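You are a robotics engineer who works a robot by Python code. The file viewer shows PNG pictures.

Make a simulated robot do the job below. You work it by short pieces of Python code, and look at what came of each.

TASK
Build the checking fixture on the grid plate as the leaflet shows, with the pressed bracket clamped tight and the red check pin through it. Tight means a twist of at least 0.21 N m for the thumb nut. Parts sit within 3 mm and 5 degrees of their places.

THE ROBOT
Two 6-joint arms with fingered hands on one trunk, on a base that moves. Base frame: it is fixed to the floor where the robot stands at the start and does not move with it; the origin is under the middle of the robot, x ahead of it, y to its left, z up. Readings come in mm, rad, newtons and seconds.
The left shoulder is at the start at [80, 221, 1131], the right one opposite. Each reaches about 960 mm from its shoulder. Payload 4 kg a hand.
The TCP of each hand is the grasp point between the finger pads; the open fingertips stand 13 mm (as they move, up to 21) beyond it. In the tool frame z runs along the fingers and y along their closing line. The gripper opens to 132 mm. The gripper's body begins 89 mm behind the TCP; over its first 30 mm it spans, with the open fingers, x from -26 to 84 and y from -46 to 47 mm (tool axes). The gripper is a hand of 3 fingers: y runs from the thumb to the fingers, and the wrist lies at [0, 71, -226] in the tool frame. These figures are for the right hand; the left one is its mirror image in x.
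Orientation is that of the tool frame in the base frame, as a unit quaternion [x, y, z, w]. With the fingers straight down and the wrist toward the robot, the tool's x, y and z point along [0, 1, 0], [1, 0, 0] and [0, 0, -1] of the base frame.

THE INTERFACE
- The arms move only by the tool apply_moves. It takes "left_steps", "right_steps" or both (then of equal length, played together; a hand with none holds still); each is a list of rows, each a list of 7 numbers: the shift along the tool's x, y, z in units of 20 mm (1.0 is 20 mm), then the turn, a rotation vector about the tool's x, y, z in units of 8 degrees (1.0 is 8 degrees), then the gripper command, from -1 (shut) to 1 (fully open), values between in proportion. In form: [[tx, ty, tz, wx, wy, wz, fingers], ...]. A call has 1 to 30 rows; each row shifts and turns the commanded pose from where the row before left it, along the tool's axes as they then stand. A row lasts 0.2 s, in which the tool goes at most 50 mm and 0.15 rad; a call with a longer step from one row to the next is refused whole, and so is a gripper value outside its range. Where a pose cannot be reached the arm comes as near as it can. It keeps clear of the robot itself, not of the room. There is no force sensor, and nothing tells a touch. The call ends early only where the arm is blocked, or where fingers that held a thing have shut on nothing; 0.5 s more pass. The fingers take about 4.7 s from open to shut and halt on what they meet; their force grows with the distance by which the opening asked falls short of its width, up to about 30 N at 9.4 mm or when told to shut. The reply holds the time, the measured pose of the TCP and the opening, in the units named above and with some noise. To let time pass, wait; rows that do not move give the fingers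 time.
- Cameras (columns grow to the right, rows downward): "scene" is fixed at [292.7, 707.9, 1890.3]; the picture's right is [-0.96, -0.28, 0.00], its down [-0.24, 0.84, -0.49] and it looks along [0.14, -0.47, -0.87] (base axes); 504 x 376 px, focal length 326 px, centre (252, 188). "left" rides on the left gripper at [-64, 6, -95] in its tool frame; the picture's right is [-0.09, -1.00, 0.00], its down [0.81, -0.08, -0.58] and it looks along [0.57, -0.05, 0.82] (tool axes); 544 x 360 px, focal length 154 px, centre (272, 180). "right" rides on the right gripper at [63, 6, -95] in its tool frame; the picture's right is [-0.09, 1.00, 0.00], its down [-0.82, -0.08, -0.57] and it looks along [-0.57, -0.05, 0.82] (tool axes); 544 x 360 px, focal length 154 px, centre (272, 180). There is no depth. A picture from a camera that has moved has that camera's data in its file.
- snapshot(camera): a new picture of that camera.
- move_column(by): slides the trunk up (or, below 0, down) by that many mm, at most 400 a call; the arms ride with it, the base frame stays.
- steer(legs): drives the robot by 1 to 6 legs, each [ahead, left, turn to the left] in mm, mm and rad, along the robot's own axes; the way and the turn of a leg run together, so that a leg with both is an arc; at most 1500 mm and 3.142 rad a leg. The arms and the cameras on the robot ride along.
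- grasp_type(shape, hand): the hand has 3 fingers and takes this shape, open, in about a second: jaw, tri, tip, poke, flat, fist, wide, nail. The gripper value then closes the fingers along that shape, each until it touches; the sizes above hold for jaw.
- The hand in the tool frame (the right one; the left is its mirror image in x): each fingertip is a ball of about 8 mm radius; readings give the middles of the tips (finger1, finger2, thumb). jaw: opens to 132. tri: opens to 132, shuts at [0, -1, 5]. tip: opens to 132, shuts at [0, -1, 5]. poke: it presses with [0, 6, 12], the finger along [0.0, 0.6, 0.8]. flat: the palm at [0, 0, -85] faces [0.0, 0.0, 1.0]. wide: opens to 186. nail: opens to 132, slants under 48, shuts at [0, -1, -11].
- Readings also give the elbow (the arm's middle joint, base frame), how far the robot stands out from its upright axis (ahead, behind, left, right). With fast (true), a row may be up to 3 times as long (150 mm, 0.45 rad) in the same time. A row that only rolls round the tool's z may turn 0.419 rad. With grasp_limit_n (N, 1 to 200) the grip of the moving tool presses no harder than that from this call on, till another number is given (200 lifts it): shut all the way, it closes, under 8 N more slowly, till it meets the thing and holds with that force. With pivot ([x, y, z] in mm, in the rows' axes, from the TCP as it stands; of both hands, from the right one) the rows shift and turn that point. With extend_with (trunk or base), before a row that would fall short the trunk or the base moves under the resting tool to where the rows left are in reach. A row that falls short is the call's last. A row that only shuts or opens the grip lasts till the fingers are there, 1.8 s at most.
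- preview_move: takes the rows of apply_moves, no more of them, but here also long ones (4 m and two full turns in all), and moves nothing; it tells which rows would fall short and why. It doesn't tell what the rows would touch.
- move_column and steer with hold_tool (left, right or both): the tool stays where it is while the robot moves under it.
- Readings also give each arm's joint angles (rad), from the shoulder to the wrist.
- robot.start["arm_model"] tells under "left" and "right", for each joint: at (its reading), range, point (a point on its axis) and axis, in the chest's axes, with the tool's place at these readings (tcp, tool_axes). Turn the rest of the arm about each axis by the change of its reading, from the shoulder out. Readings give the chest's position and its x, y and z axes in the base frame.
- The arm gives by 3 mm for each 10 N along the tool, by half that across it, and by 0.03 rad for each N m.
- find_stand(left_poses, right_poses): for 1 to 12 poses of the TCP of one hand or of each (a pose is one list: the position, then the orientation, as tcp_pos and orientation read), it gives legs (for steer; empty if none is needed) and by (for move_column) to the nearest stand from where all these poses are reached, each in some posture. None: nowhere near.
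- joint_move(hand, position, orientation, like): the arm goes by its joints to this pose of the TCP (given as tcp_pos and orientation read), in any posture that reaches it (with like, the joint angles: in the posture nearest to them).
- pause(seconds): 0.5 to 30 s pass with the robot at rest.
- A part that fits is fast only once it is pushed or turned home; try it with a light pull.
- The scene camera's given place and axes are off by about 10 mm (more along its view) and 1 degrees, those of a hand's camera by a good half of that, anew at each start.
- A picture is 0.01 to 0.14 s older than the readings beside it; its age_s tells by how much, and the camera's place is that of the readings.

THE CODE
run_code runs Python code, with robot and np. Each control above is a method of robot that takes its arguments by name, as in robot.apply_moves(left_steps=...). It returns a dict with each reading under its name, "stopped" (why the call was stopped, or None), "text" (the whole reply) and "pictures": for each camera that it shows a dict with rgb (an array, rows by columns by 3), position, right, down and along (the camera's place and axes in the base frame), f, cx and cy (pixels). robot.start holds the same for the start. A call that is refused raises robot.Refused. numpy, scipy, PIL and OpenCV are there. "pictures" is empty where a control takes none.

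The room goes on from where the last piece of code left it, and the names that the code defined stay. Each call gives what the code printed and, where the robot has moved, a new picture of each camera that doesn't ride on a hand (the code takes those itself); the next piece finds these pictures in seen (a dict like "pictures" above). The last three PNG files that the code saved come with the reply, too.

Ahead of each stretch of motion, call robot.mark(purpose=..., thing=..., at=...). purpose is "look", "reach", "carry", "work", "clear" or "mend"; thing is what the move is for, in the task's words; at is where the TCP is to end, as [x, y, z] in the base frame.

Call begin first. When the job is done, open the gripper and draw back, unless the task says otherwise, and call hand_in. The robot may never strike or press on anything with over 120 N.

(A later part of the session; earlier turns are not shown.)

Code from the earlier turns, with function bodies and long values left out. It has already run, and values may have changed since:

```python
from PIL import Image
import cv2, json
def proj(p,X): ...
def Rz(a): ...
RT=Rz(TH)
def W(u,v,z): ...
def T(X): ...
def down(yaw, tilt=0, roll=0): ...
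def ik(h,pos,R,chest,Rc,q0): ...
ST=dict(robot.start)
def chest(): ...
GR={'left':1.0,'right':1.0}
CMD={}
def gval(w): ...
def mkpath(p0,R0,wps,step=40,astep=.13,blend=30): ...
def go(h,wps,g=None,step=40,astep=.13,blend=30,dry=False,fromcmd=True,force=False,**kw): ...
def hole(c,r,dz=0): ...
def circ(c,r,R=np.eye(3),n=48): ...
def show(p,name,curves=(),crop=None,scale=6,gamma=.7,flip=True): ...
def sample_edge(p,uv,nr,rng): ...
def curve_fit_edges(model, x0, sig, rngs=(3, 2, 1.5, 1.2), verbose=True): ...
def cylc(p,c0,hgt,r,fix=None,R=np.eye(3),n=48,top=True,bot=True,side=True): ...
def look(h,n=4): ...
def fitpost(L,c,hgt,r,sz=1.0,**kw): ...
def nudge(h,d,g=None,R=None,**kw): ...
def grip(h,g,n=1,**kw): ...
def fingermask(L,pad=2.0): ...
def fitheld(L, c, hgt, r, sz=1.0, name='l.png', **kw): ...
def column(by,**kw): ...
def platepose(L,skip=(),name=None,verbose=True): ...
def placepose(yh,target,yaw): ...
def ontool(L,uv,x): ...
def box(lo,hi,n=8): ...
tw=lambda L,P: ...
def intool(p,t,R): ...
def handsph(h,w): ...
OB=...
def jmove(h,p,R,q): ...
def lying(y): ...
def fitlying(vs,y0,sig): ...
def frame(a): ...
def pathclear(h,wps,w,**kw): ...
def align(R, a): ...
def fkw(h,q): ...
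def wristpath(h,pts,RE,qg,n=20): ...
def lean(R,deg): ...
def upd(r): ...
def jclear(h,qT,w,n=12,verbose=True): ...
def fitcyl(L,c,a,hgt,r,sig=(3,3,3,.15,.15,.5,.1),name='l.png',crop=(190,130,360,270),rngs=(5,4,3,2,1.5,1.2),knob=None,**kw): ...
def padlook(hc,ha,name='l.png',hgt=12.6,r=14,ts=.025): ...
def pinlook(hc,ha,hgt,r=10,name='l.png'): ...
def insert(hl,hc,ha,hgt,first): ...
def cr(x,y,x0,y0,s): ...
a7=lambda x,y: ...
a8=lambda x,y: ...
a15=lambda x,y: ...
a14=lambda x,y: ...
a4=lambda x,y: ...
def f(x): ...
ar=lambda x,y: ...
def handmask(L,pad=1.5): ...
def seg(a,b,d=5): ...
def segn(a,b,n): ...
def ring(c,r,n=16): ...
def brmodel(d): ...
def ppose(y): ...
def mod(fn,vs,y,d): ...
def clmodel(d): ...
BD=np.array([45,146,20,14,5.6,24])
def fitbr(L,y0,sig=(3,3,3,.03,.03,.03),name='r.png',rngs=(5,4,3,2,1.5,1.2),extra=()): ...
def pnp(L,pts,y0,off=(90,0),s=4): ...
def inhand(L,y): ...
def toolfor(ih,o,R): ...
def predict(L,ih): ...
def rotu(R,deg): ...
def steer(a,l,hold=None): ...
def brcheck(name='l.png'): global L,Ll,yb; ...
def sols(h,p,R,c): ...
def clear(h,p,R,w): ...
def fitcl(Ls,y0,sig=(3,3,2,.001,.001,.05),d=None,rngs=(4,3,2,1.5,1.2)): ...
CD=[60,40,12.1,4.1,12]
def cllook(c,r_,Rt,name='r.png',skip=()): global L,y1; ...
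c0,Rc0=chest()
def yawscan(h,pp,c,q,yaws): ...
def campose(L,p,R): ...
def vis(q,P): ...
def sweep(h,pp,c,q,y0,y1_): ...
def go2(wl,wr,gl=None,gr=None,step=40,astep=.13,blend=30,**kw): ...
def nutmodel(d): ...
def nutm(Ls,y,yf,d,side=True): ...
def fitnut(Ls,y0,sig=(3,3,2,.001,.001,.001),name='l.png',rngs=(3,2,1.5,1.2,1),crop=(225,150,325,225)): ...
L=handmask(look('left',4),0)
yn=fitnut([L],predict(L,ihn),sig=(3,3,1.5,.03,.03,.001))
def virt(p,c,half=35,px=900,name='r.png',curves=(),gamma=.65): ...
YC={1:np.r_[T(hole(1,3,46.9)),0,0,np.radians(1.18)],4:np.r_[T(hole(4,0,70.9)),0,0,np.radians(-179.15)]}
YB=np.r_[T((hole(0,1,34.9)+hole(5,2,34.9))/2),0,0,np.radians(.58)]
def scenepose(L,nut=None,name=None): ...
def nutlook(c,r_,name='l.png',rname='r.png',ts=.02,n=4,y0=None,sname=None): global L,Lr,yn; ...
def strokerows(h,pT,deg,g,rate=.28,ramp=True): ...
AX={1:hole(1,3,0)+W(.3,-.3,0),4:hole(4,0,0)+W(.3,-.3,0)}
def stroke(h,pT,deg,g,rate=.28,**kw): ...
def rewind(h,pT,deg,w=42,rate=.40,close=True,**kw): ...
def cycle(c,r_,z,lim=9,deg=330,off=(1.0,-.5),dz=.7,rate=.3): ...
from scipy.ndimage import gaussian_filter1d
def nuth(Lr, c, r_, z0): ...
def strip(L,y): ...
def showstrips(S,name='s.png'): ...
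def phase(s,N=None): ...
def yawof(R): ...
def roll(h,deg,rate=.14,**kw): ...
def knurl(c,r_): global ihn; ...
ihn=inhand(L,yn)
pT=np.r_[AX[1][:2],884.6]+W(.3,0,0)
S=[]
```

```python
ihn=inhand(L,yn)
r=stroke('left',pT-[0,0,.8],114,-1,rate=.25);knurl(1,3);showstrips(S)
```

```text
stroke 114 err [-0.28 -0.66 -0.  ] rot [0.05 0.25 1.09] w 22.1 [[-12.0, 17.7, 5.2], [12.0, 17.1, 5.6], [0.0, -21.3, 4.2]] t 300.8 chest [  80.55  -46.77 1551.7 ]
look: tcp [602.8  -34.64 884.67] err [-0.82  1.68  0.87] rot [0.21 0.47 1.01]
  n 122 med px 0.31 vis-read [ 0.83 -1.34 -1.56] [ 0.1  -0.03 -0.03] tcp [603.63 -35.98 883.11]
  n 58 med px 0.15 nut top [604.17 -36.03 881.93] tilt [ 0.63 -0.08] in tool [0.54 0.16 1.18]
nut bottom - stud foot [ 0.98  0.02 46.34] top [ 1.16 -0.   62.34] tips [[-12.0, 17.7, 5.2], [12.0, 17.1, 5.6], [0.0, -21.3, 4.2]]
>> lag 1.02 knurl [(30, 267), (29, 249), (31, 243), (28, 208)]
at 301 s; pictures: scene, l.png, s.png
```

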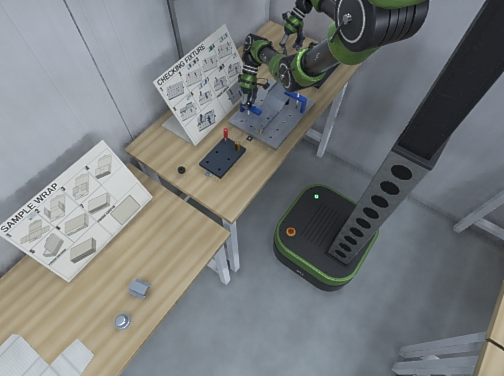

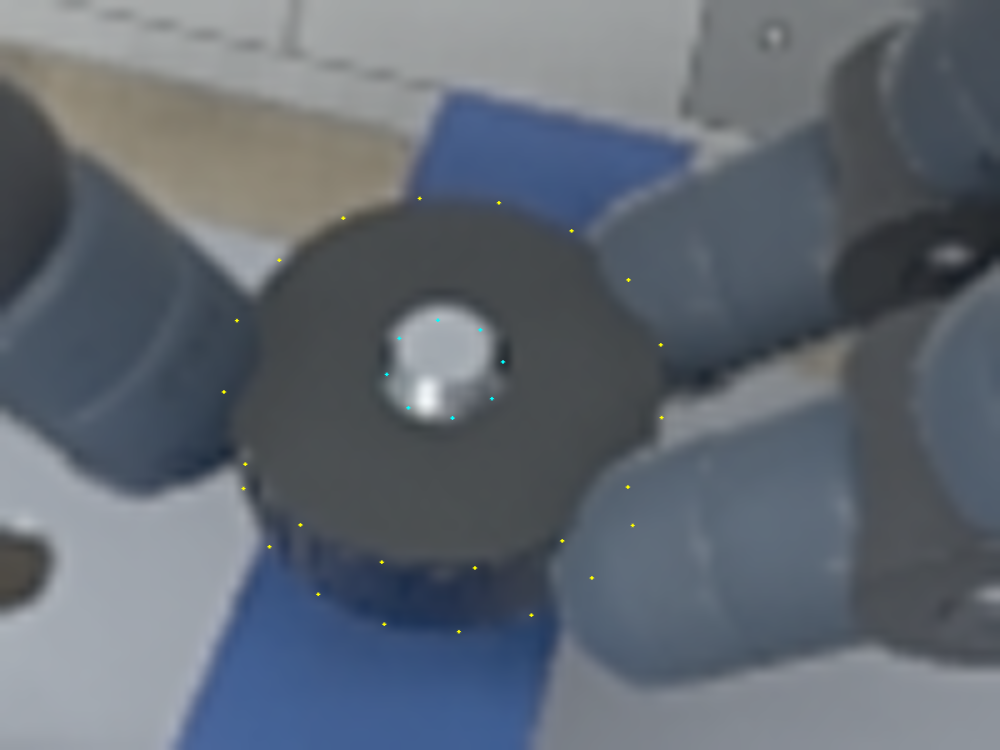

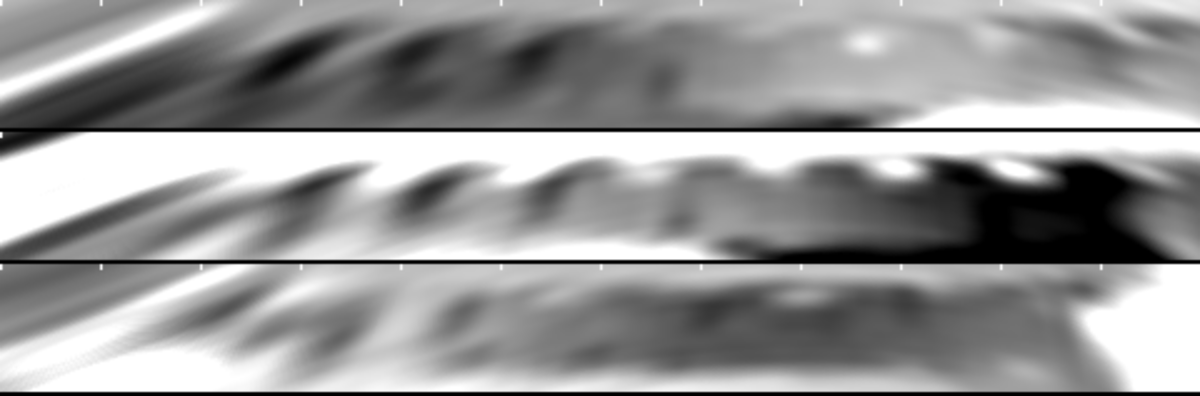

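```python
ihn=inhand(L,yn)
r=roll('left',6);knurl(1,3);showstrips(S[-2:])
def clampang(L,c):
    L0=handmask(dict(L),2);m=L0['mask'].astype('uint8');o=W(*yn[:3]);P=np.vstack([circ(o-[0,0,d],17.5)[0] for d in(0,14)]);cv2.fillConvexPoly(m,cv2.convexHull(proj(L0,P).astype(np.int32)),1);L0['mask']=m>0
    return fitcl([L0],YC[c],sig=(1,1,.5,.0001,.0001,.05),rngs=(3,2,1.5,1.2))
yy=clampang(L,1);Lload=L
show(L,'r.png',[mod(clmodel,[L],YC[1],CD)[0][1][:48],mod(brmodel,[L],YB,BD)[0][1]],(60,40,484,360),3)
```

```text
look: tcp [604.44 -36.48 885.14] err [ 0.83 -0.15  1.34] rot [0.07 0.25 1.03]
  n 115 med px 0.28 vis-read [ 0.82  0.1  -1.36] [0.17 0.24 0.02] tcp [605.27 -36.37 883.79]
  n 61 med px 0.19 nut top [604.16 -36.23 882.45] tilt [ 0.59 -0.19] in tool [-1.07 -0.25  1.35]
nut bottom - stud foot [ 0.98 -0.16 46.86] top [ 1.15 -0.21 62.86] tips [[-12.0, 17.7, 5.2], [11.8, 15.1, 4.8], [0.0, -21.3, 4.2]]
>> lag 1.15 knurl [(30, 216), (31, 212), (29, 211), (28, 204)]
  n 32 med px 0.1 clamp [602.85 -36.32 867.08] [-0.   -0.    0.68] in tool [-2.27 -0.23 16.73]
at 301 s; pictures: scene, l.png, s.png, r.png
```

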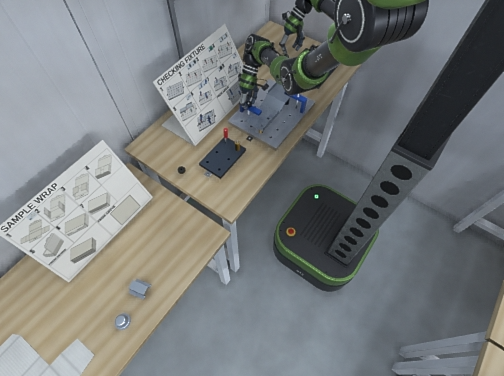

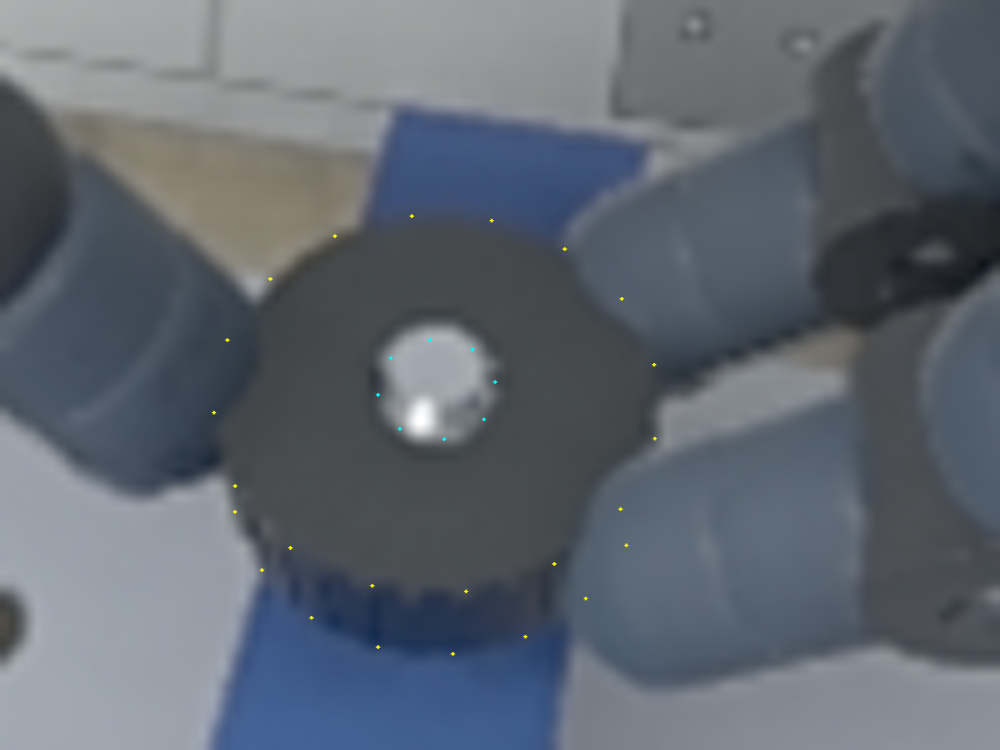

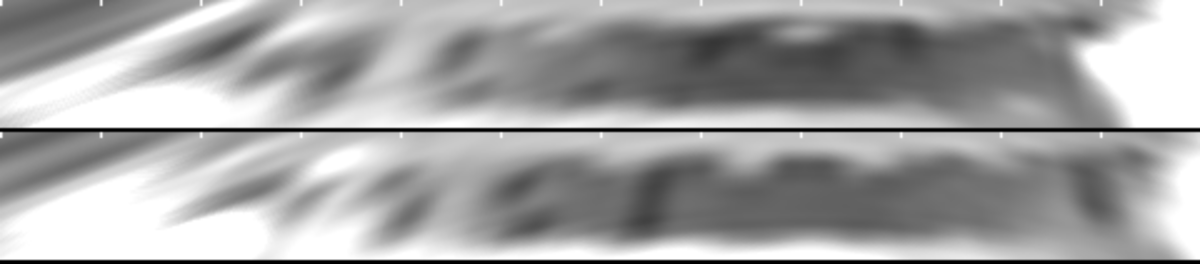

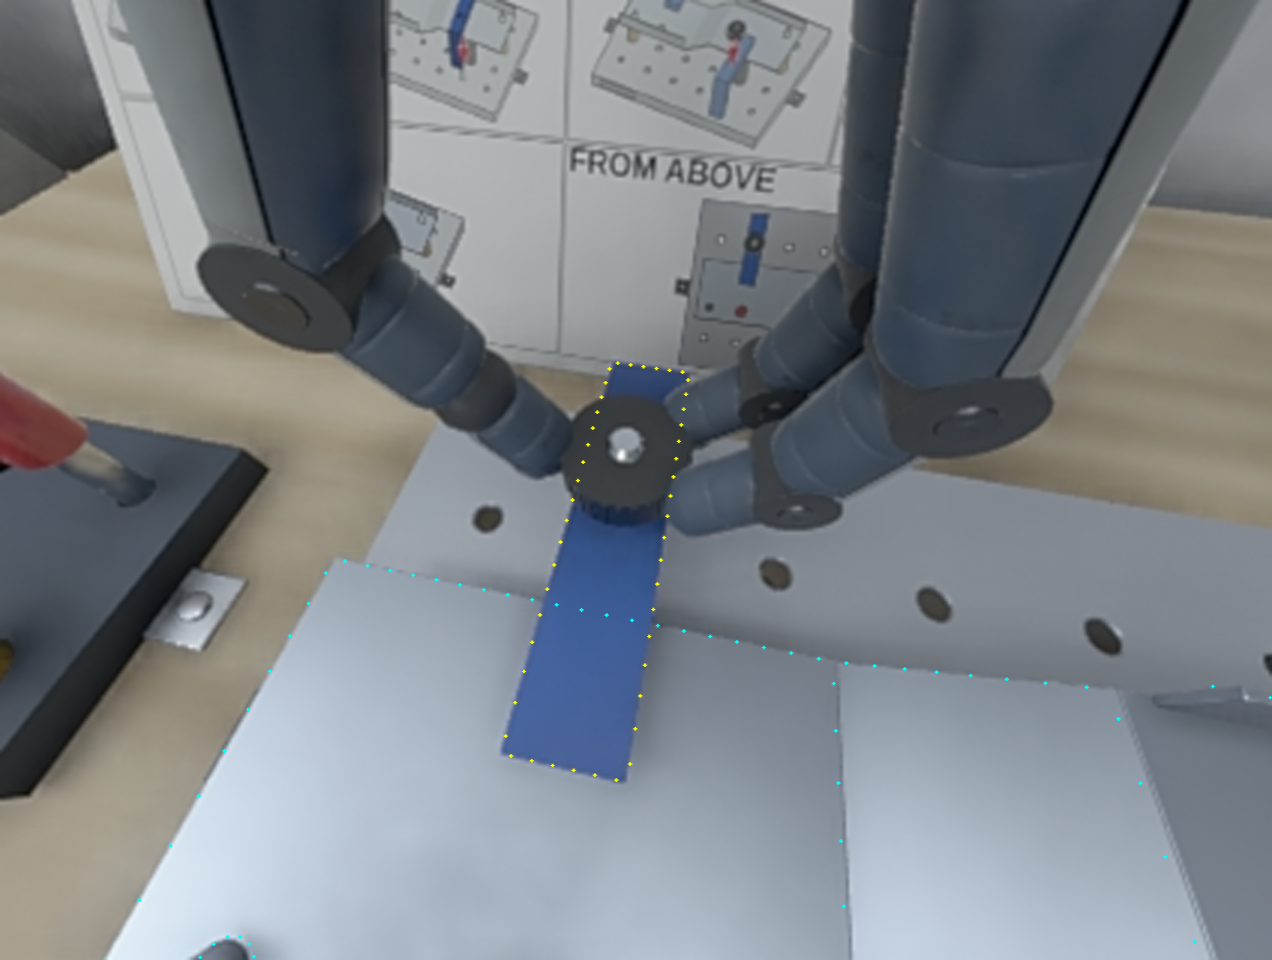

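```python
Ra=look('left',1)['R']
robot.mark(purpose='clear',thing='thumb nut',at=list(CMD['left'][0]))
r=grip('left',gval(44));ihn=inhand(L,yn);knurl(1,3);showstrips(S[-3:])
Rb=look('left',1)['R']
print('spring-back deg: read',yawof(Ra)-yawof(Rb),'vision',yawof(Lload['R'])-yawof(L['R']),'-> N m',np.radians(yawof(Ra)-yawof(Rb))/.03)
print(ST['left_joint angles'])
```

```text
look: tcp [604.44 -36.48 885.14] err [ 0.83 -0.15  1.34] rot [0.07 0.25 1.03]
w 44.7 [[-11.5, 30.0, 4.7], [11.9, 29.1, 4.8], [0.5, -31.2, 3.9]] t 303.2
look: tcp [602.17 -36.95 883.49] err [-1.45 -0.63 -0.31] rot [0.28 0.15 0.62]
  n 110 med px 0.26 vis-read [0.27 0.16 0.01] [ 0.33  0.09 -0.09] tcp [602.43 -36.8  883.5 ]
  n 46 med px 0.4 nut top [601.09 -36.72 879.76] tilt [ 0.61 -0.2 ] in tool [-1.3  -0.19  3.75]
nut bottom - stud foot [-2.09 -0.65 44.18] top [-1.92 -0.7  60.18] tips [[-11.5, 30.0, 4.7], [11.9, 29.1, 4.8], [0.5, -31.2, 3.9]]
>> lag 0.74 knurl [(18, 337), (17, 334), (19, 320), (16, 312)]
look: tcp [602.17 -36.95 883.49] err [-1.45 -0.63 -0.31] rot [0.28 0.15 0.62]
spring-back deg: read 0.4024107010318616 vision 0.40282746947742964 -> N m 0.23411305594215095
[-0.559, 0.492, 0.0, 0.806, -0.543, -1.747, -0.883]
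at 303 s; pictures: scene, l.png, s.png
```

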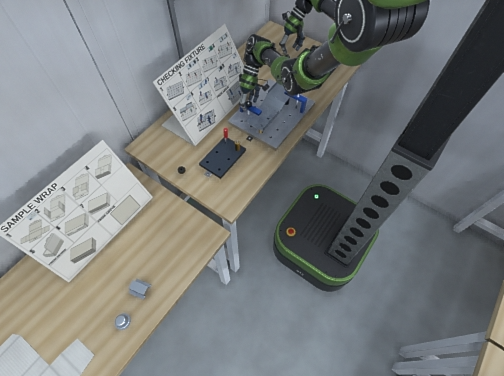

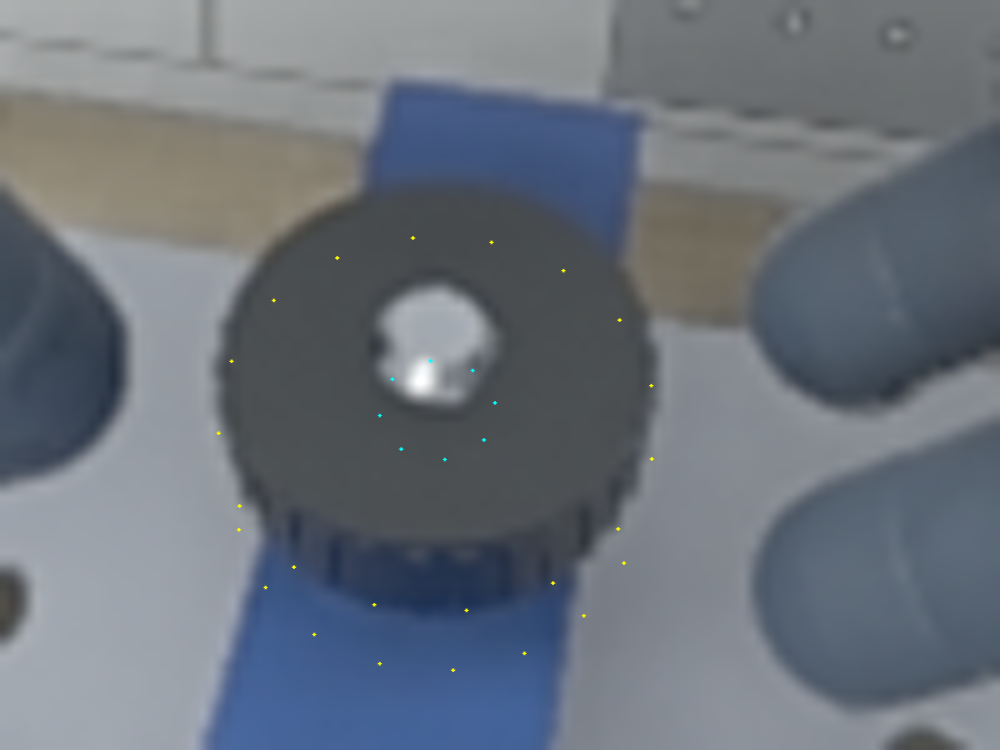

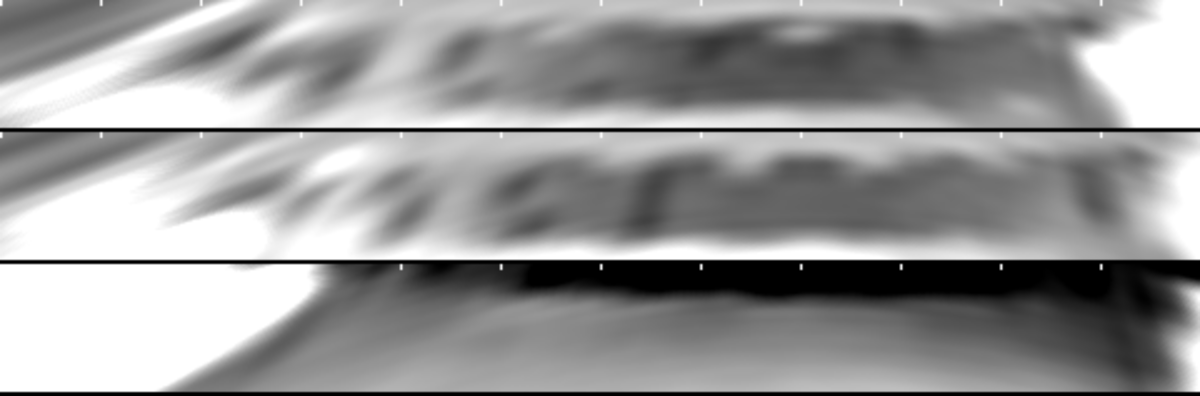

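```python
def knurl(c,r_,z=None):
    z=z or (63 if c==1 else 87)
    e=nutlook(c,r_,name='l.png',rname=None,ts=.003,n=8,y0=np.r_[T(hole(c,r_,z))+[.4,0,0],0,0,0]);S.append(strip(L,yn))
    print('>> lag',round((yawof(L['R'])-yawof(CMD['left'][1])+180)%360-180,2),'yaw',round(yawof(L['R']),2),'knurl',phase(S[-1],30),'nut angle mod 12',round((phase(S[-1],30)[0]+yawof(L['R']))%12,1))
S=[];knurl(1,3)
robot.mark(purpose='work',thing='thumb nut',at=list(CMD['left'][0]))
r=grip('left',-1,grasp_limit_n=28);knurl(1,3)
r=roll('left',18,rate=.08);knurl(1,3);showstrips(S);yy=clampang(L,1)
```

```text
look: tcp [602.17 -36.95 883.49] err [-1.45 -0.63 -0.31] rot [0.28 0.15 0.62]
  n 111 med px 0.22 vis-read [0.18 0.15 0.14] [ 0.32  0.15 -0.13] tcp [602.35 -36.8  883.63]
  n 82 med px 0.2 nut top [603.9  -36.09 882.97] tilt [0.1  0.04] in tool [ 1.63 -0.55  0.66]
nut bottom - stud foot [ 0.86 -0.08 47.39] top [ 0.89 -0.07 63.39] tips [[-11.5, 30.0, 4.7], [11.9, 29.1, 4.8], [0.5, -31.2, 3.9]]
>> lag 0.81 yaw 5.81 knurl (-3.76, 300) nut angle mod 12 2.1
w 23.4 [[-13.0, 15.1, 4.9], [12.6, 16.3, 5.3], [0.6, -21.4, 3.7]] t 305.8
look: tcp [602.08 -35.61 883.07] err [-1.54  0.72 -0.73] rot [0.17 0.24 0.46]
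  n 114 med px 0.27 vis-read [ 1.08 -1.4  -0.73] [0.11 0.07 0.12] tcp [603.16 -37.01 882.34]
  n 56 med px 0.2 nut top [604.04 -36.25 882.53] tilt [0.03 0.02] in tool [ 0.95 -0.67 -0.19]
nut bottom - stud foot [ 1.01 -0.23 46.95] top [ 1.02 -0.23 62.95] tips [[-13.0, 15.1, 4.9], [12.6, 16.3, 5.3], [0.6, -21.4, 3.7]]
>> lag 0.4 yaw 5.4 knurl (-3.35, 288) nut angle mod 12 2.1
look: tcp [602.74 -37.31 882.94] err [-0.87 -0.99 -0.86] rot [0.07 0.04 1.13]
  n 110 med px 0.3 vis-read [ 0.97 -0.01 -1.54] [-0.2  -0.14  0.17] tcp [603.72 -37.32 881.41]
  n 57 med px 0.18 nut top [603.79 -36.35 881.87] tilt [0.04 0.01] in tool [-0.13 -0.96 -0.46]
nut bottom - stud foot [ 0.76 -0.34 46.29] top [ 0.78 -0.33 62.29] tips [[-13.0, 15.1, 4.9], [12.3, 15.2, 3.4], [0.6, -21.4, 3.7]]
>> lag 0.91 yaw -12.09 knurl (-2.29, 359) nut angle mod 12 9.6
  n 32 med px 0.11 clamp [602.89 -36.2  866.25] [ 0.  -0.   0.7] in tool [-1.08 -0.91 15.16]
at 307 s; pictures: scene, l.png, s.png
```

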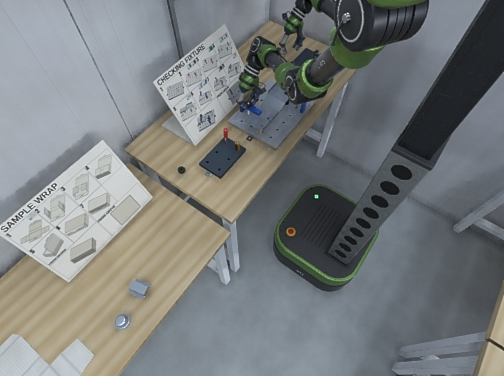

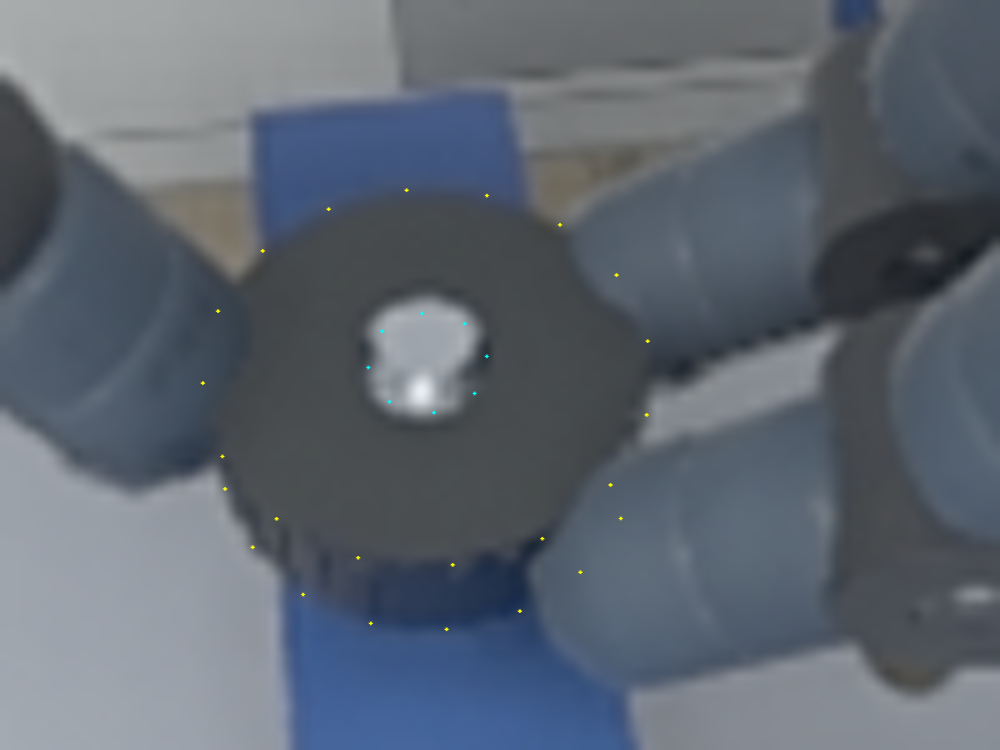

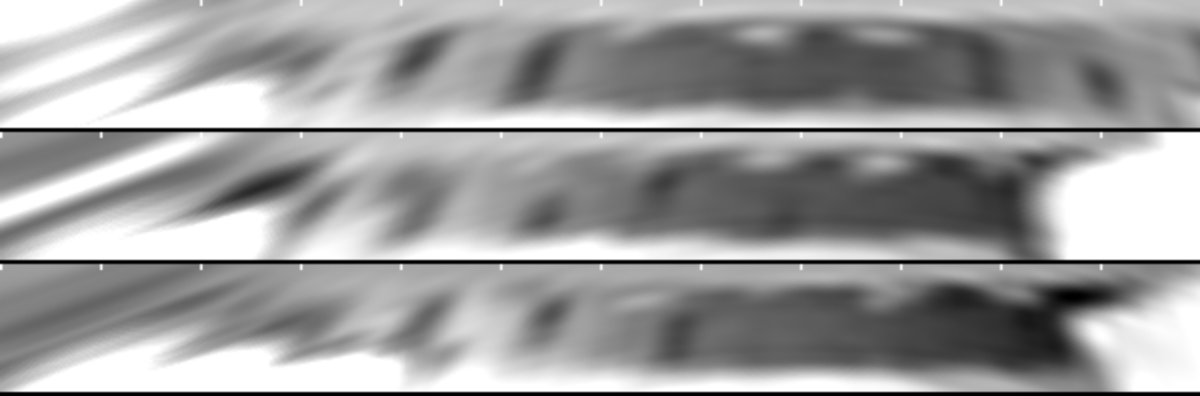

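```python
r=roll('left',7,rate=.07);knurl(1,3);showstrips(S);yy=clampang(L,1)
```

```text
look: tcp [604.16 -36.72 883.66] err [ 0.55 -0.39 -0.14] rot [0.09 0.2  1.25]
  n 103 med px 0.28 vis-read [-0.41 -0.43 -2.22] [-0.42  0.06  0.17] tcp [603.75 -37.15 881.44]
  n 60 med px 0.23 nut top [603.89 -36.18 881.59] tilt [0.02 0.04] in tool [-0.18 -0.96 -0.15]
nut bottom - stud foot [ 0.87 -0.17 46.01] top [ 0.87 -0.16 62.01] tips [[-11.8, 15.7, 5.6], [12.3, 15.2, 3.4], [0.6, -21.4, 3.7]]
>> lag 1.15 yaw -18.85 knurl (2.05, 343) nut angle mod 12 7.2
  n 31 med px 0.17 clamp [602.91 -36.19 866.21] [ 0.   -0.    0.62] in tool [-1.16 -0.59 15.23]
at 308 s; pictures: scene, l.png, s.png
```

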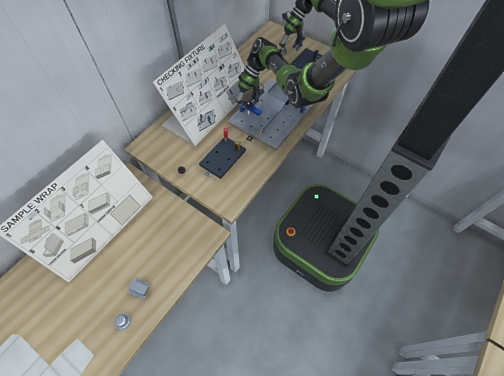

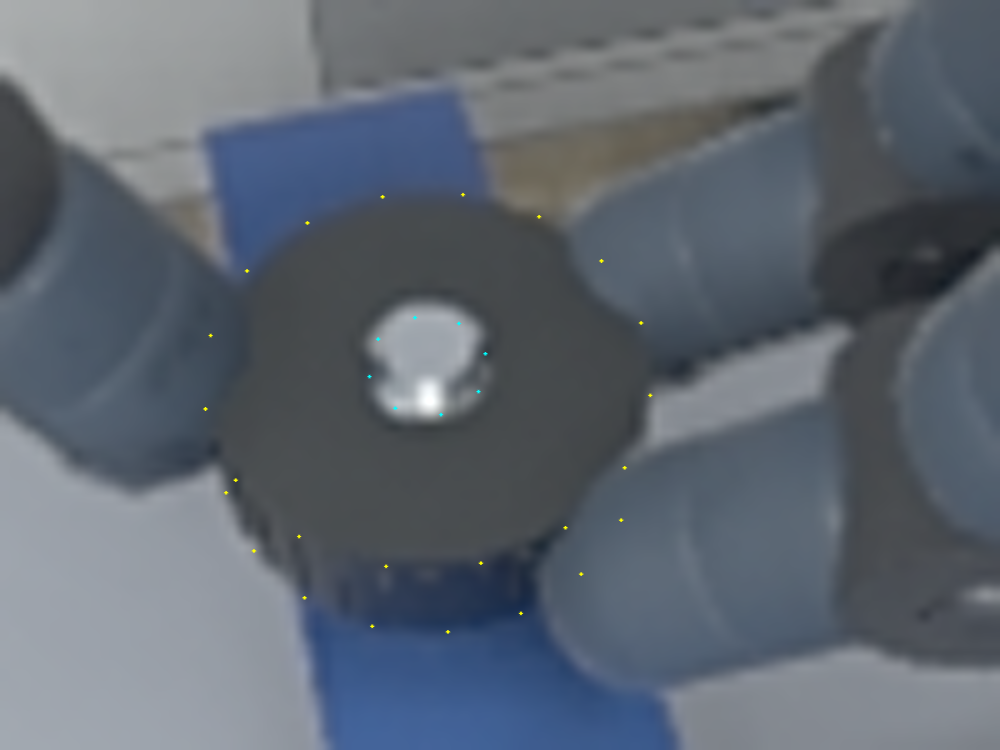

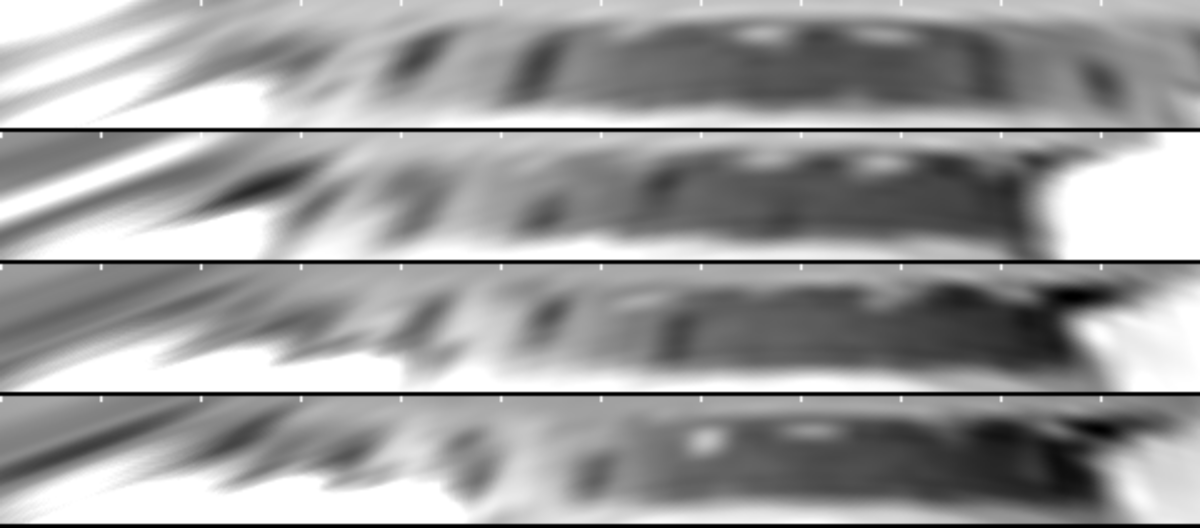

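```python
Ra=look('left',1)['R'];Lload=L
robot.mark(purpose='clear',thing='thumb nut',at=list(CMD['left'][0]))
r=grip('left',gval(44));knurl(1,3);showstrips(S[-2:])
Rb=look('left',1)['R']
print('spring-back deg: read',yawof(Ra)-yawof(Rb),'vision',yawof(Lload['R'])-yawof(L['R']),'-> N m',np.radians(yawof(Ra)-yawof(Rb))/.03)
yy=clampang(L,1);print(ST['left_joint angles'])
```

```text
look: tcp [604.16 -36.72 883.66] err [ 0.55 -0.39 -0.14] rot [0.09 0.2  1.25]
w 43.4 [[-12.1, 30.2, 6.5], [12.3, 31.4, 5.3], [0.6, -31.0, 3.6]] t 309.7
look: tcp [603.56 -36.34 883.11] err [-0.06 -0.02 -0.69] rot [0.22 0.21 0.44]
  n 92 med px 0.18 vis-read [-0.33 -0.61 -1.98] [-0.23  0.24  0.32] tcp [603.23 -36.95 881.14]
  n 80 med px 0.2 nut top [604.2  -36.39 881.1 ] tilt [0.04 0.05] in tool [ 0.72 -0.85  0.04]
nut bottom - stud foot [ 1.17 -0.38 45.52] top [ 1.19 -0.37 61.52] tips [[-12.1, 30.2, 6.5], [12.3, 31.4, 5.3], [0.6, -31.0, 3.6]]
>> lag 0.32 yaw -19.68 knurl (3.88, 321) nut angle mod 12 8.2
look: tcp [603.56 -36.34 883.11] err [-0.06 -0.02 -0.69] rot [0.22 0.21 0.44]
spring-back deg: read 0.8138366831812718 vision 0.8263036856218058 -> N m 0.4734709898341051
  n 35 med px 0.21 clamp [602.93 -36.33 865.91] [ 0.   -0.    0.69] in tool [-0.47 -0.33 15.23]
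[-0.583, 0.384, 0.0, 0.977, -0.674, -1.567, -1.25]
at 310 s; pictures: scene, l.png, s.png
```

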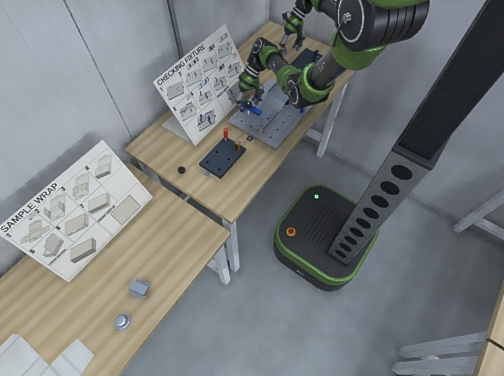

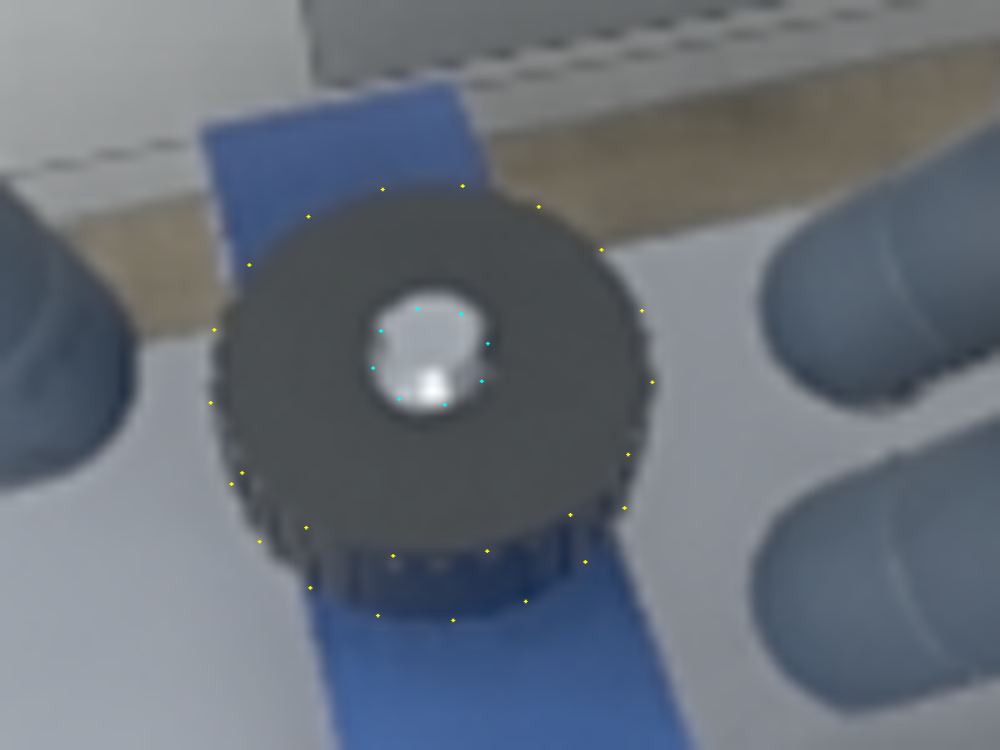

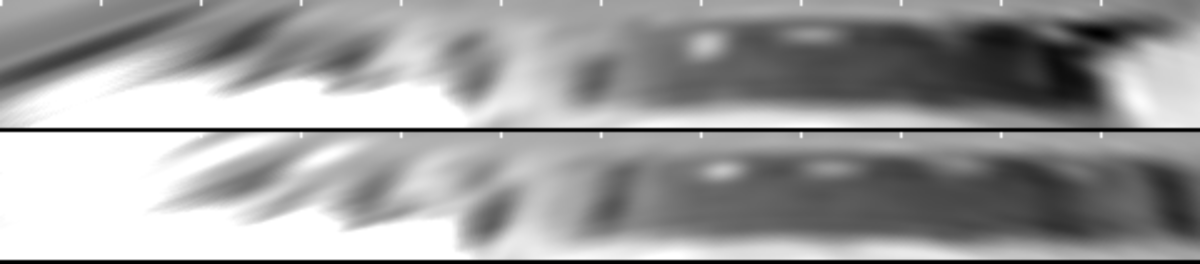

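```python
YC[1][5]=np.radians(.68);OB['s1']=(603,-36,886,16)
p,R=CMD['left'];Rn=down(-20,0,.5);n2=W(646.4,351,817)-Rn[:,1]*1.2
wps=[(p+W(0,0,52),R),(W(632,230,935),Rn),(n2+W(0,0,80),Rn),(n2+W(0,0,28),Rn)]
print(pathclear('left',wps,44,blend=25),ik('left',n2,Rn,*chest(),ST['left_joint angles']))
robot.mark(purpose='reach',thing='second thumb nut',at=list(n2))
r=go('left',wps,g=gval(45),step=40,blend=25)
L=handmask(look('left',4));yn=fitnut([L],np.r_[646.4,351,816.5,0,0,0],sig=(3,3,1,.001,.001,.001),rngs=(5,4,3,2,1.5,1.2),crop=(215,160,335,250))
```

```text
{'s1': (5.6, 24), 'bl': (24.7, 0), 'c1': (16.0, 0)} (array([ 0.25,  0.41,  0.  ,  0.71, -0.77, -0.86, -1.73]), 0.0, 0.68)
left at [643.65 353.67 846.  ] err [-3.16  1.54  1.01] rot err [-0.1  -0.17  0.59] w 44.4 t 313.5
look: tcp [645.62 354.74 846.99] err [-1.19  2.61  2.  ] rot [-0.01 -0.03  0.38]
  n 92 med px 0.2 nut top [648.33 351.11 815.19] tilt [ 0.01 -0.  ] in tool [ 3.75  2.23 31.82]
at 314 s; pictures: scene, l.png
```

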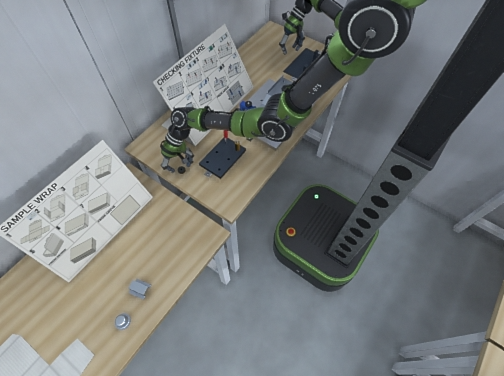

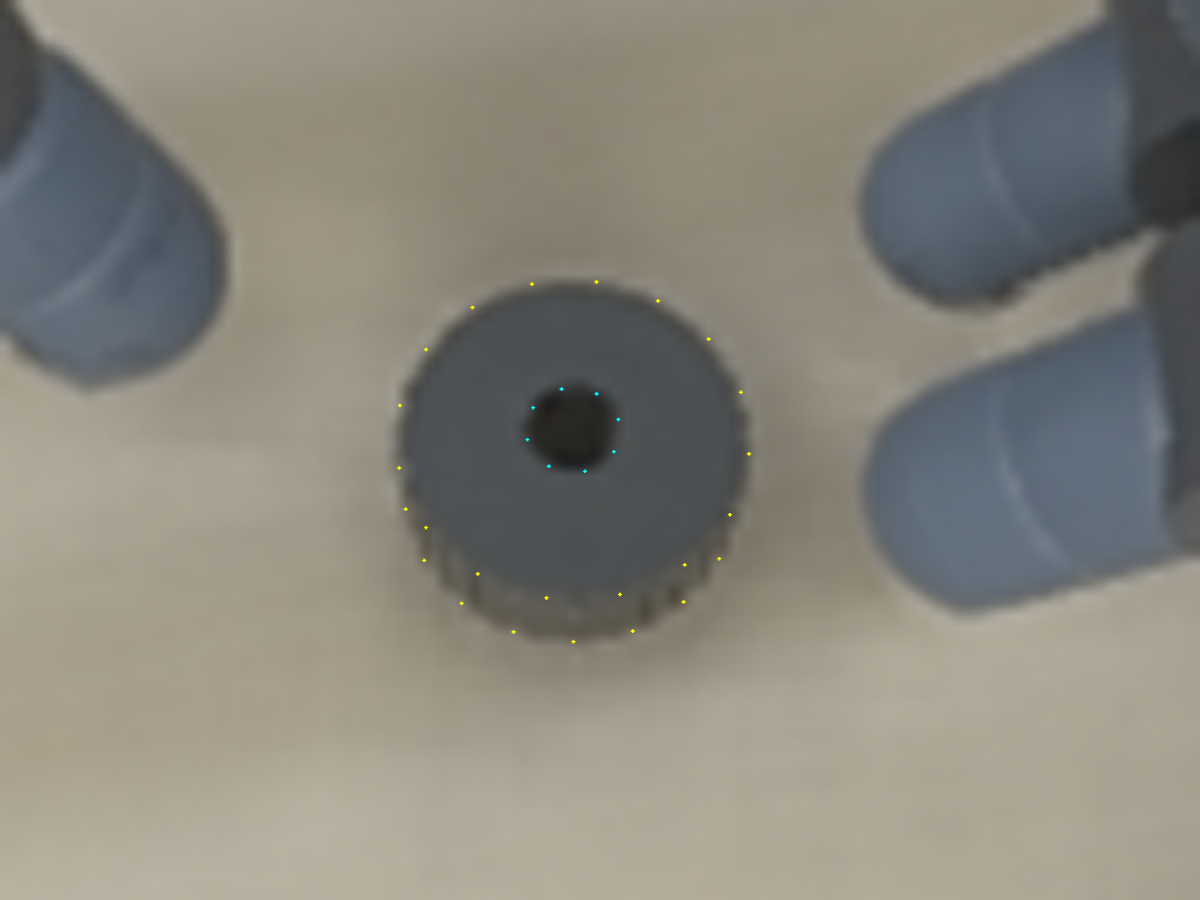

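```python
n2=W(647.6,351.1,816.6)-Rn[:,1]*1.0
r=go('left',[(n2,Rn)],step=10)
L=handmask(look('left',4));yn=fitnut([L],yn,rngs=(5,4,3,2,1.5,1.2));t=L['R'].T@(W(*yn[:3])-L['tcp'])
if abs(t[0])<2.5 and abs(t[1]-1)<2.5 and -2.5<t[2]<1.5:
    r=grip('left',-1,grasp_limit_n=9)
    L=handmask(look('left',3),0);yn=fitnut([L],yn,sig=(3,3,1.5,.01,.01,.001));ihn=inhand(L,yn)
# plan the carry with the trunk 34 higher
up=ST['trunk travel left (down, up)'][1];print(up)
c1_=chest()[0]+[0,0,up-1];p,R=CMD['left'];p=p+[0,0,up-1]
Rs=down(205);ps=hole(4,0,110)-Rs@ihn[0]
wps=[(W(645,270,925),down(20)),(W(640,100,935),lean(down(85),-4)),(W(560,-80,945),lean(down(150),0)),(ps+W(10,10,20),Rs),(ps,Rs)]
q=ST['left_joint angles']
for p_,R_ in mkpath(p,R,wps,27,.145,22):
    q,e,m=ik('left',p_,R_,c1_,Rc0,q);print(T(p_),q,m,clear('left',p_,R_,25))
```

```text
left at [644.7  351.39 817.  ] err [-3.24 -0.65  0.41] rot err [-0.1  -0.17  0.59] w 44.4 t 314.6
look: tcp [645.45 352.98 817.69] err [-2.49  0.94  1.1 ] rot [-0.06 -0.02  0.35]
  n 91 med px 0.2 nut top [647.54 350.86 816.33] tilt [ 0.01 -0.01] in tool [2.68 1.28 1.38]
36.0
[647.33 335.03 866.81] [ 0.2   0.4   0.    0.79 -0.76 -1.03 -1.62] 0.75 {}
[646.72 318.02 882.04] [ 0.16  0.39  0.    0.85 -0.74 -1.18 -1.51] 0.81 {}
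[646.11 301.   897.26] [ 0.12  0.39  0.    0.89 -0.72 -1.34 -1.41] 0.67 {}
[645.5  283.95 912.39] [ 0.09  0.4   0.    0.93 -0.69 -1.48 -1.3 ] 0.53 {}
[644.88 265.17 922.87] [ 0.05  0.41  0.    0.94 -0.65 -1.6  -1.18] 0.4 {}
[644.25 244.5  926.5 ] [ 0.02  0.43  0.    0.92 -0.6  -1.7  -1.04] 0.31 {}
[643.61 222.84 927.77] [-0.01  0.45  0.    0.9  -0.53 -1.78 -0.89] 0.23 {}
[642.98 201.18 929.05] [-0.03  0.47  0.    0.87 -0.45 -1.85 -0.73] 0.16 {}
[642.34 179.52 930.32] [-0.06  0.49  0.    0.85 -0.36 -1.9  -0.57] 0.11 {}
[641.7  157.86 931.6 ] [-0.08  0.5   0.    0.84 -0.26 -1.94 -0.4 ] 0.07 {}
[641.06 136.2  932.87] [-0.11  0.51  0.    0.83 -0.15 -1.96 -0.23] 0.04 {}
[640.16 114.61 934.14] [-0.13  0.51  0.    0.83 -0.04 -1.98 -0.05] 0.03 {}
[635.8   92.66 935.4 ] [-0.15  0.5   0.    0.85  0.07 -1.98  0.13] 0.03 {}
[626.46  69.54 936.69] [-0.18  0.48  0.    0.89  0.19 -1.98  0.31] 0.02 {}
[616.27  46.6  937.97] [-0.21  0.45  0.    0.94  0.3  -1.97  0.5 ] 0.04 {}
[606.08  23.67 939.24] [-0.24  0.42  0.    0.99  0.41 -1.93  0.68] 0.07 {}
[595.88   0.74 940.51] [-0.27  0.39  0.    1.04  0.5  -1.88  0.86] 0.13 {}
[585.69 -22.2  941.79] [-0.31  0.35  0.    1.09  0.58 -1.81  1.03] 0.2 {}
[575.5  -45.13 943.06] [-0.35  0.32  0.    1.14  0.64 -1.73  1.19] 0.28 {}
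[565.04 -67.83 944.33] [-0.39  0.29  0.    1.19  0.68 -1.63  1.35] 0.38 {}
[552.58 -86.69 945.41] [-0.43  0.25  0.    1.25  0.7  -1.53  1.51] 0.48 {}
[ 538.46 -101.81  946.32] [-0.48  0.2   0.    1.32  0.7  -1.42  1.67] 0.58 {}
[ 523.9  -116.56  947.22] [-0.53  0.15  0.    1.38  0.67 -1.31  1.84] 0.7 {}
[ 509.34 -131.3   948.11] [-0.59  0.12  0.    1.43  0.62 -1.2   2.01] 0.81 {}
[ 494.78 -146.04  949.01] [-0.65  0.08  0.    1.47  0.54 -1.09  2.21] 0.79 {}
[ 480.22 -160.79  949.9 ] [-0.72  0.06  0.    1.5   0.43 -1.    2.43] 0.57 {}
[ 466.72 -174.43  947.2 ] [-0.79  0.05  0.    1.51  0.29 -0.92  2.68] 0.32 {}
[ 453.46 -187.76  930.94] [-0.84  0.06  0.    1.46  0.25 -0.85  2.75] 0.25 {'s2': (13.3, 24)}
at 315 s; pictures: scene, l.png
```

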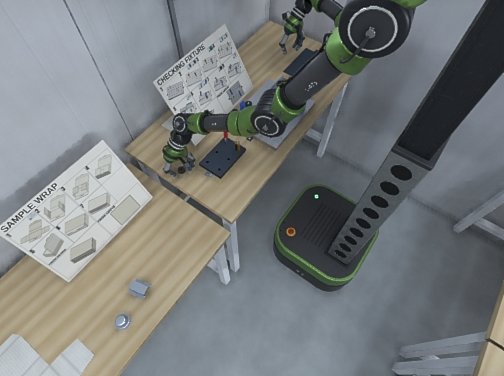

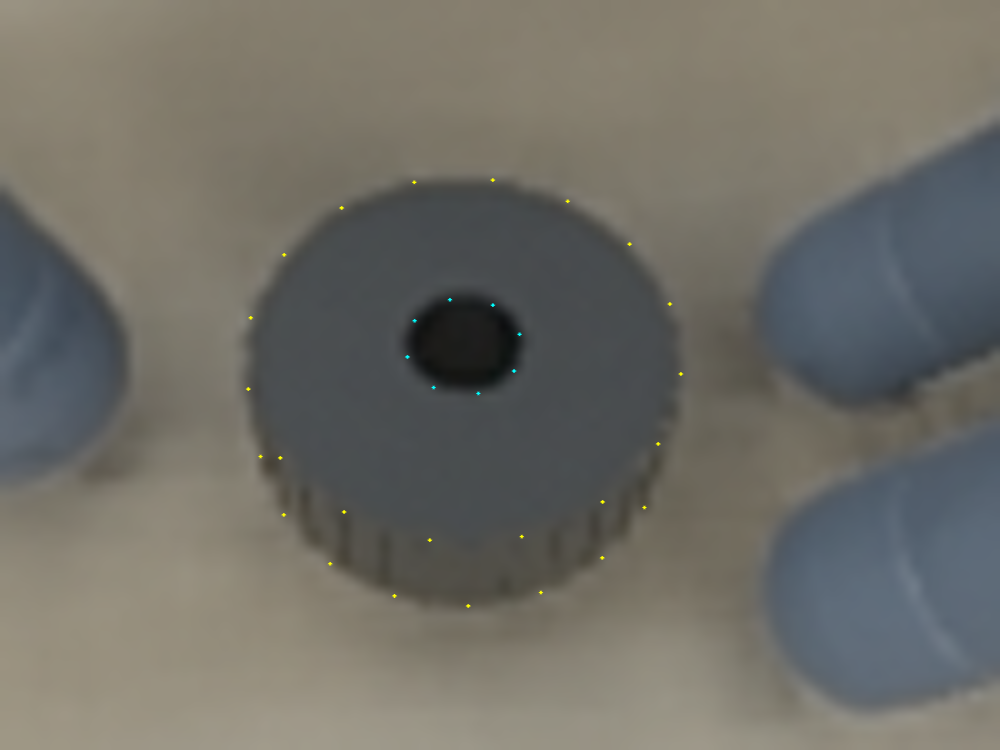

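```python
r=nudge('left',Rn[:,0]*1.6+[0,0,-.6])
r=grip('left',-1,grasp_limit_n=9)
L=handmask(look('left',3),0);yn=fitnut([L],yn,sig=(3,3,1.5,.01,.01,.001),rngs=(4,3,2,1.5,1.2));ihn=inhand(L,yn)
if 21<ST['left_width']<27:
    robot.mark(purpose='carry',thing='second thumb nut',at=list(hole(4,0,93)))
    r=column(35)
    L=handmask(look('left',3),0);yn=fitnut([L],predict(L,ihn),sig=(3,3,1.5,.02,.02,.001));ihn=inhand(L,yn);print(ST['trunk travel left (down, up)'],T(chest()[0]))
```

```text
left at [647.59 350.74 815.7 ] err [-1.85 -0.75 -0.29] rot err [-0.1  -0.28  0.59] w 44.4 t 315.1
w 22.4 [[-11.3, 18.7, 5.5], [11.7, 21.0, 4.9], [0.0, -19.0, 4.4]] t 316.6
look: tcp [648.   352.52 816.41] err [-1.45  1.03  0.42] rot [-0.09 -0.12  0.36]
  n 69 med px 0.1 nut top [647.93 349.79 817.23] tilt [ 1.1  -0.28] in tool [ 0.85  2.61 -0.8 ]
look: tcp [647.25 352.74 851.57] err [-2.19  1.24  0.58] rot [-0.11 -0.17  0.38]
  n 65 med px 0.11 nut top [647.33 349.93 852.19] tilt [ 2.39 -0.96] in tool [ 1.02  2.63 -0.6 ]
[-839.0, 1.0] [  80.73  -45.21 1585.8 ]
at 318 s; pictures: scene, l.png
```

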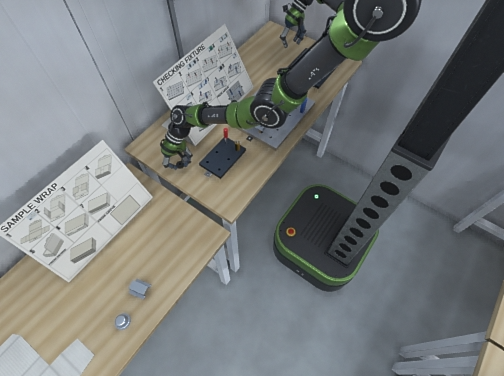

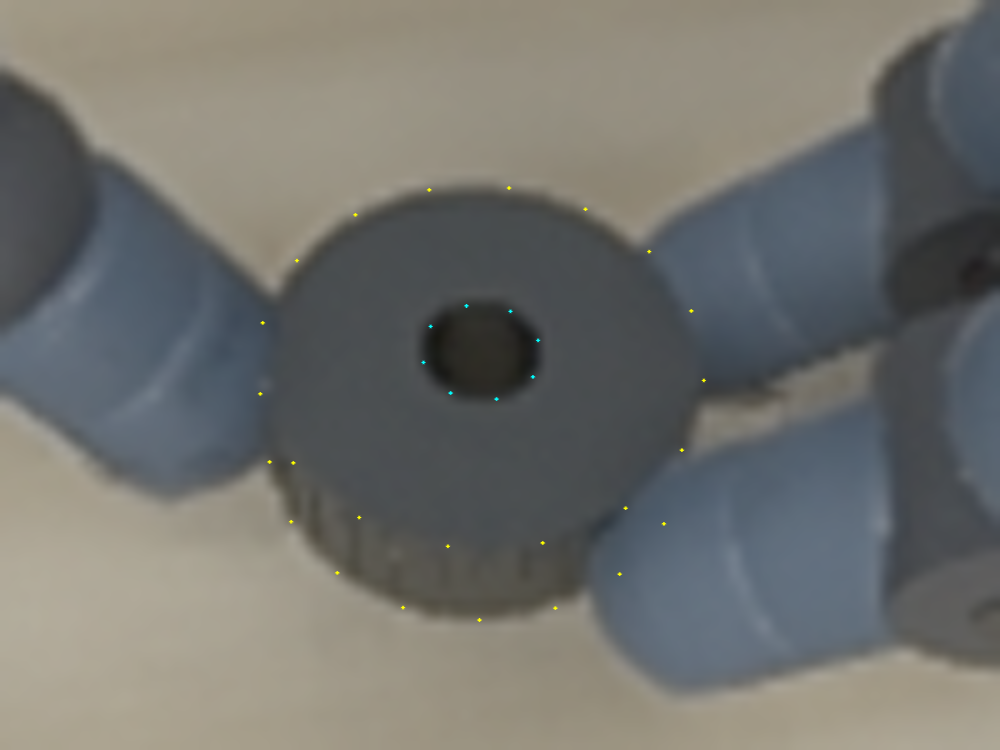

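```python
ihn=(np.array([1.2,2.6,-.3]),Rs.T@RT)
ps=hole(4,0,112)-Rs@ihn[0]
wps=[(W(645,270,925),down(20)),(W(642,100,935),lean(down(85),-6)),(W(560,-80,945),down(150)),(ps+W(10,10,18),Rs),(ps,Rs)]
r=go('left',wps,step=27,astep=.145,blend=22)
e=nutlook(4,0,ts=.005,sname='s.png')
```

```text
left at [ 454.3  -190.93  931.1 ] err [-2.43 -1.55 -0.18] rot err [0.11 0.04 0.5 ] w 20.8 t 323.9
look: tcp [ 454.49 -190.51  931.5 ] err [-2.23 -1.13  0.22] rot [ 0.18 -0.1   0.51]
  n 128 med px 0.21 vis-read [-0.32 -0.77 -1.97] [ 0.13 -0.29 -0.14] tcp [ 454.17 -191.28  929.53]
  n 64 med px 0.2 nut top [ 452.02 -190.    928.87] tilt [-0.4  -0.76] in tool [1.4  2.08 0.67]
nut bottom - stud foot [-2.41 -2.25 93.29] top [ -2.52  -2.46 109.29] tips [[-11.3, 18.7, 5.5], [11.8, 19.4, 5.6], [0.0, -19.0, 4.4]]
look: tcp [ 620.12 -380.3   963.21] err [ 0.12 -0.3  -0.79] rot [0.42 0.   0.09]
at 324 s; pictures: scene, s.png, l.png, r.png
```

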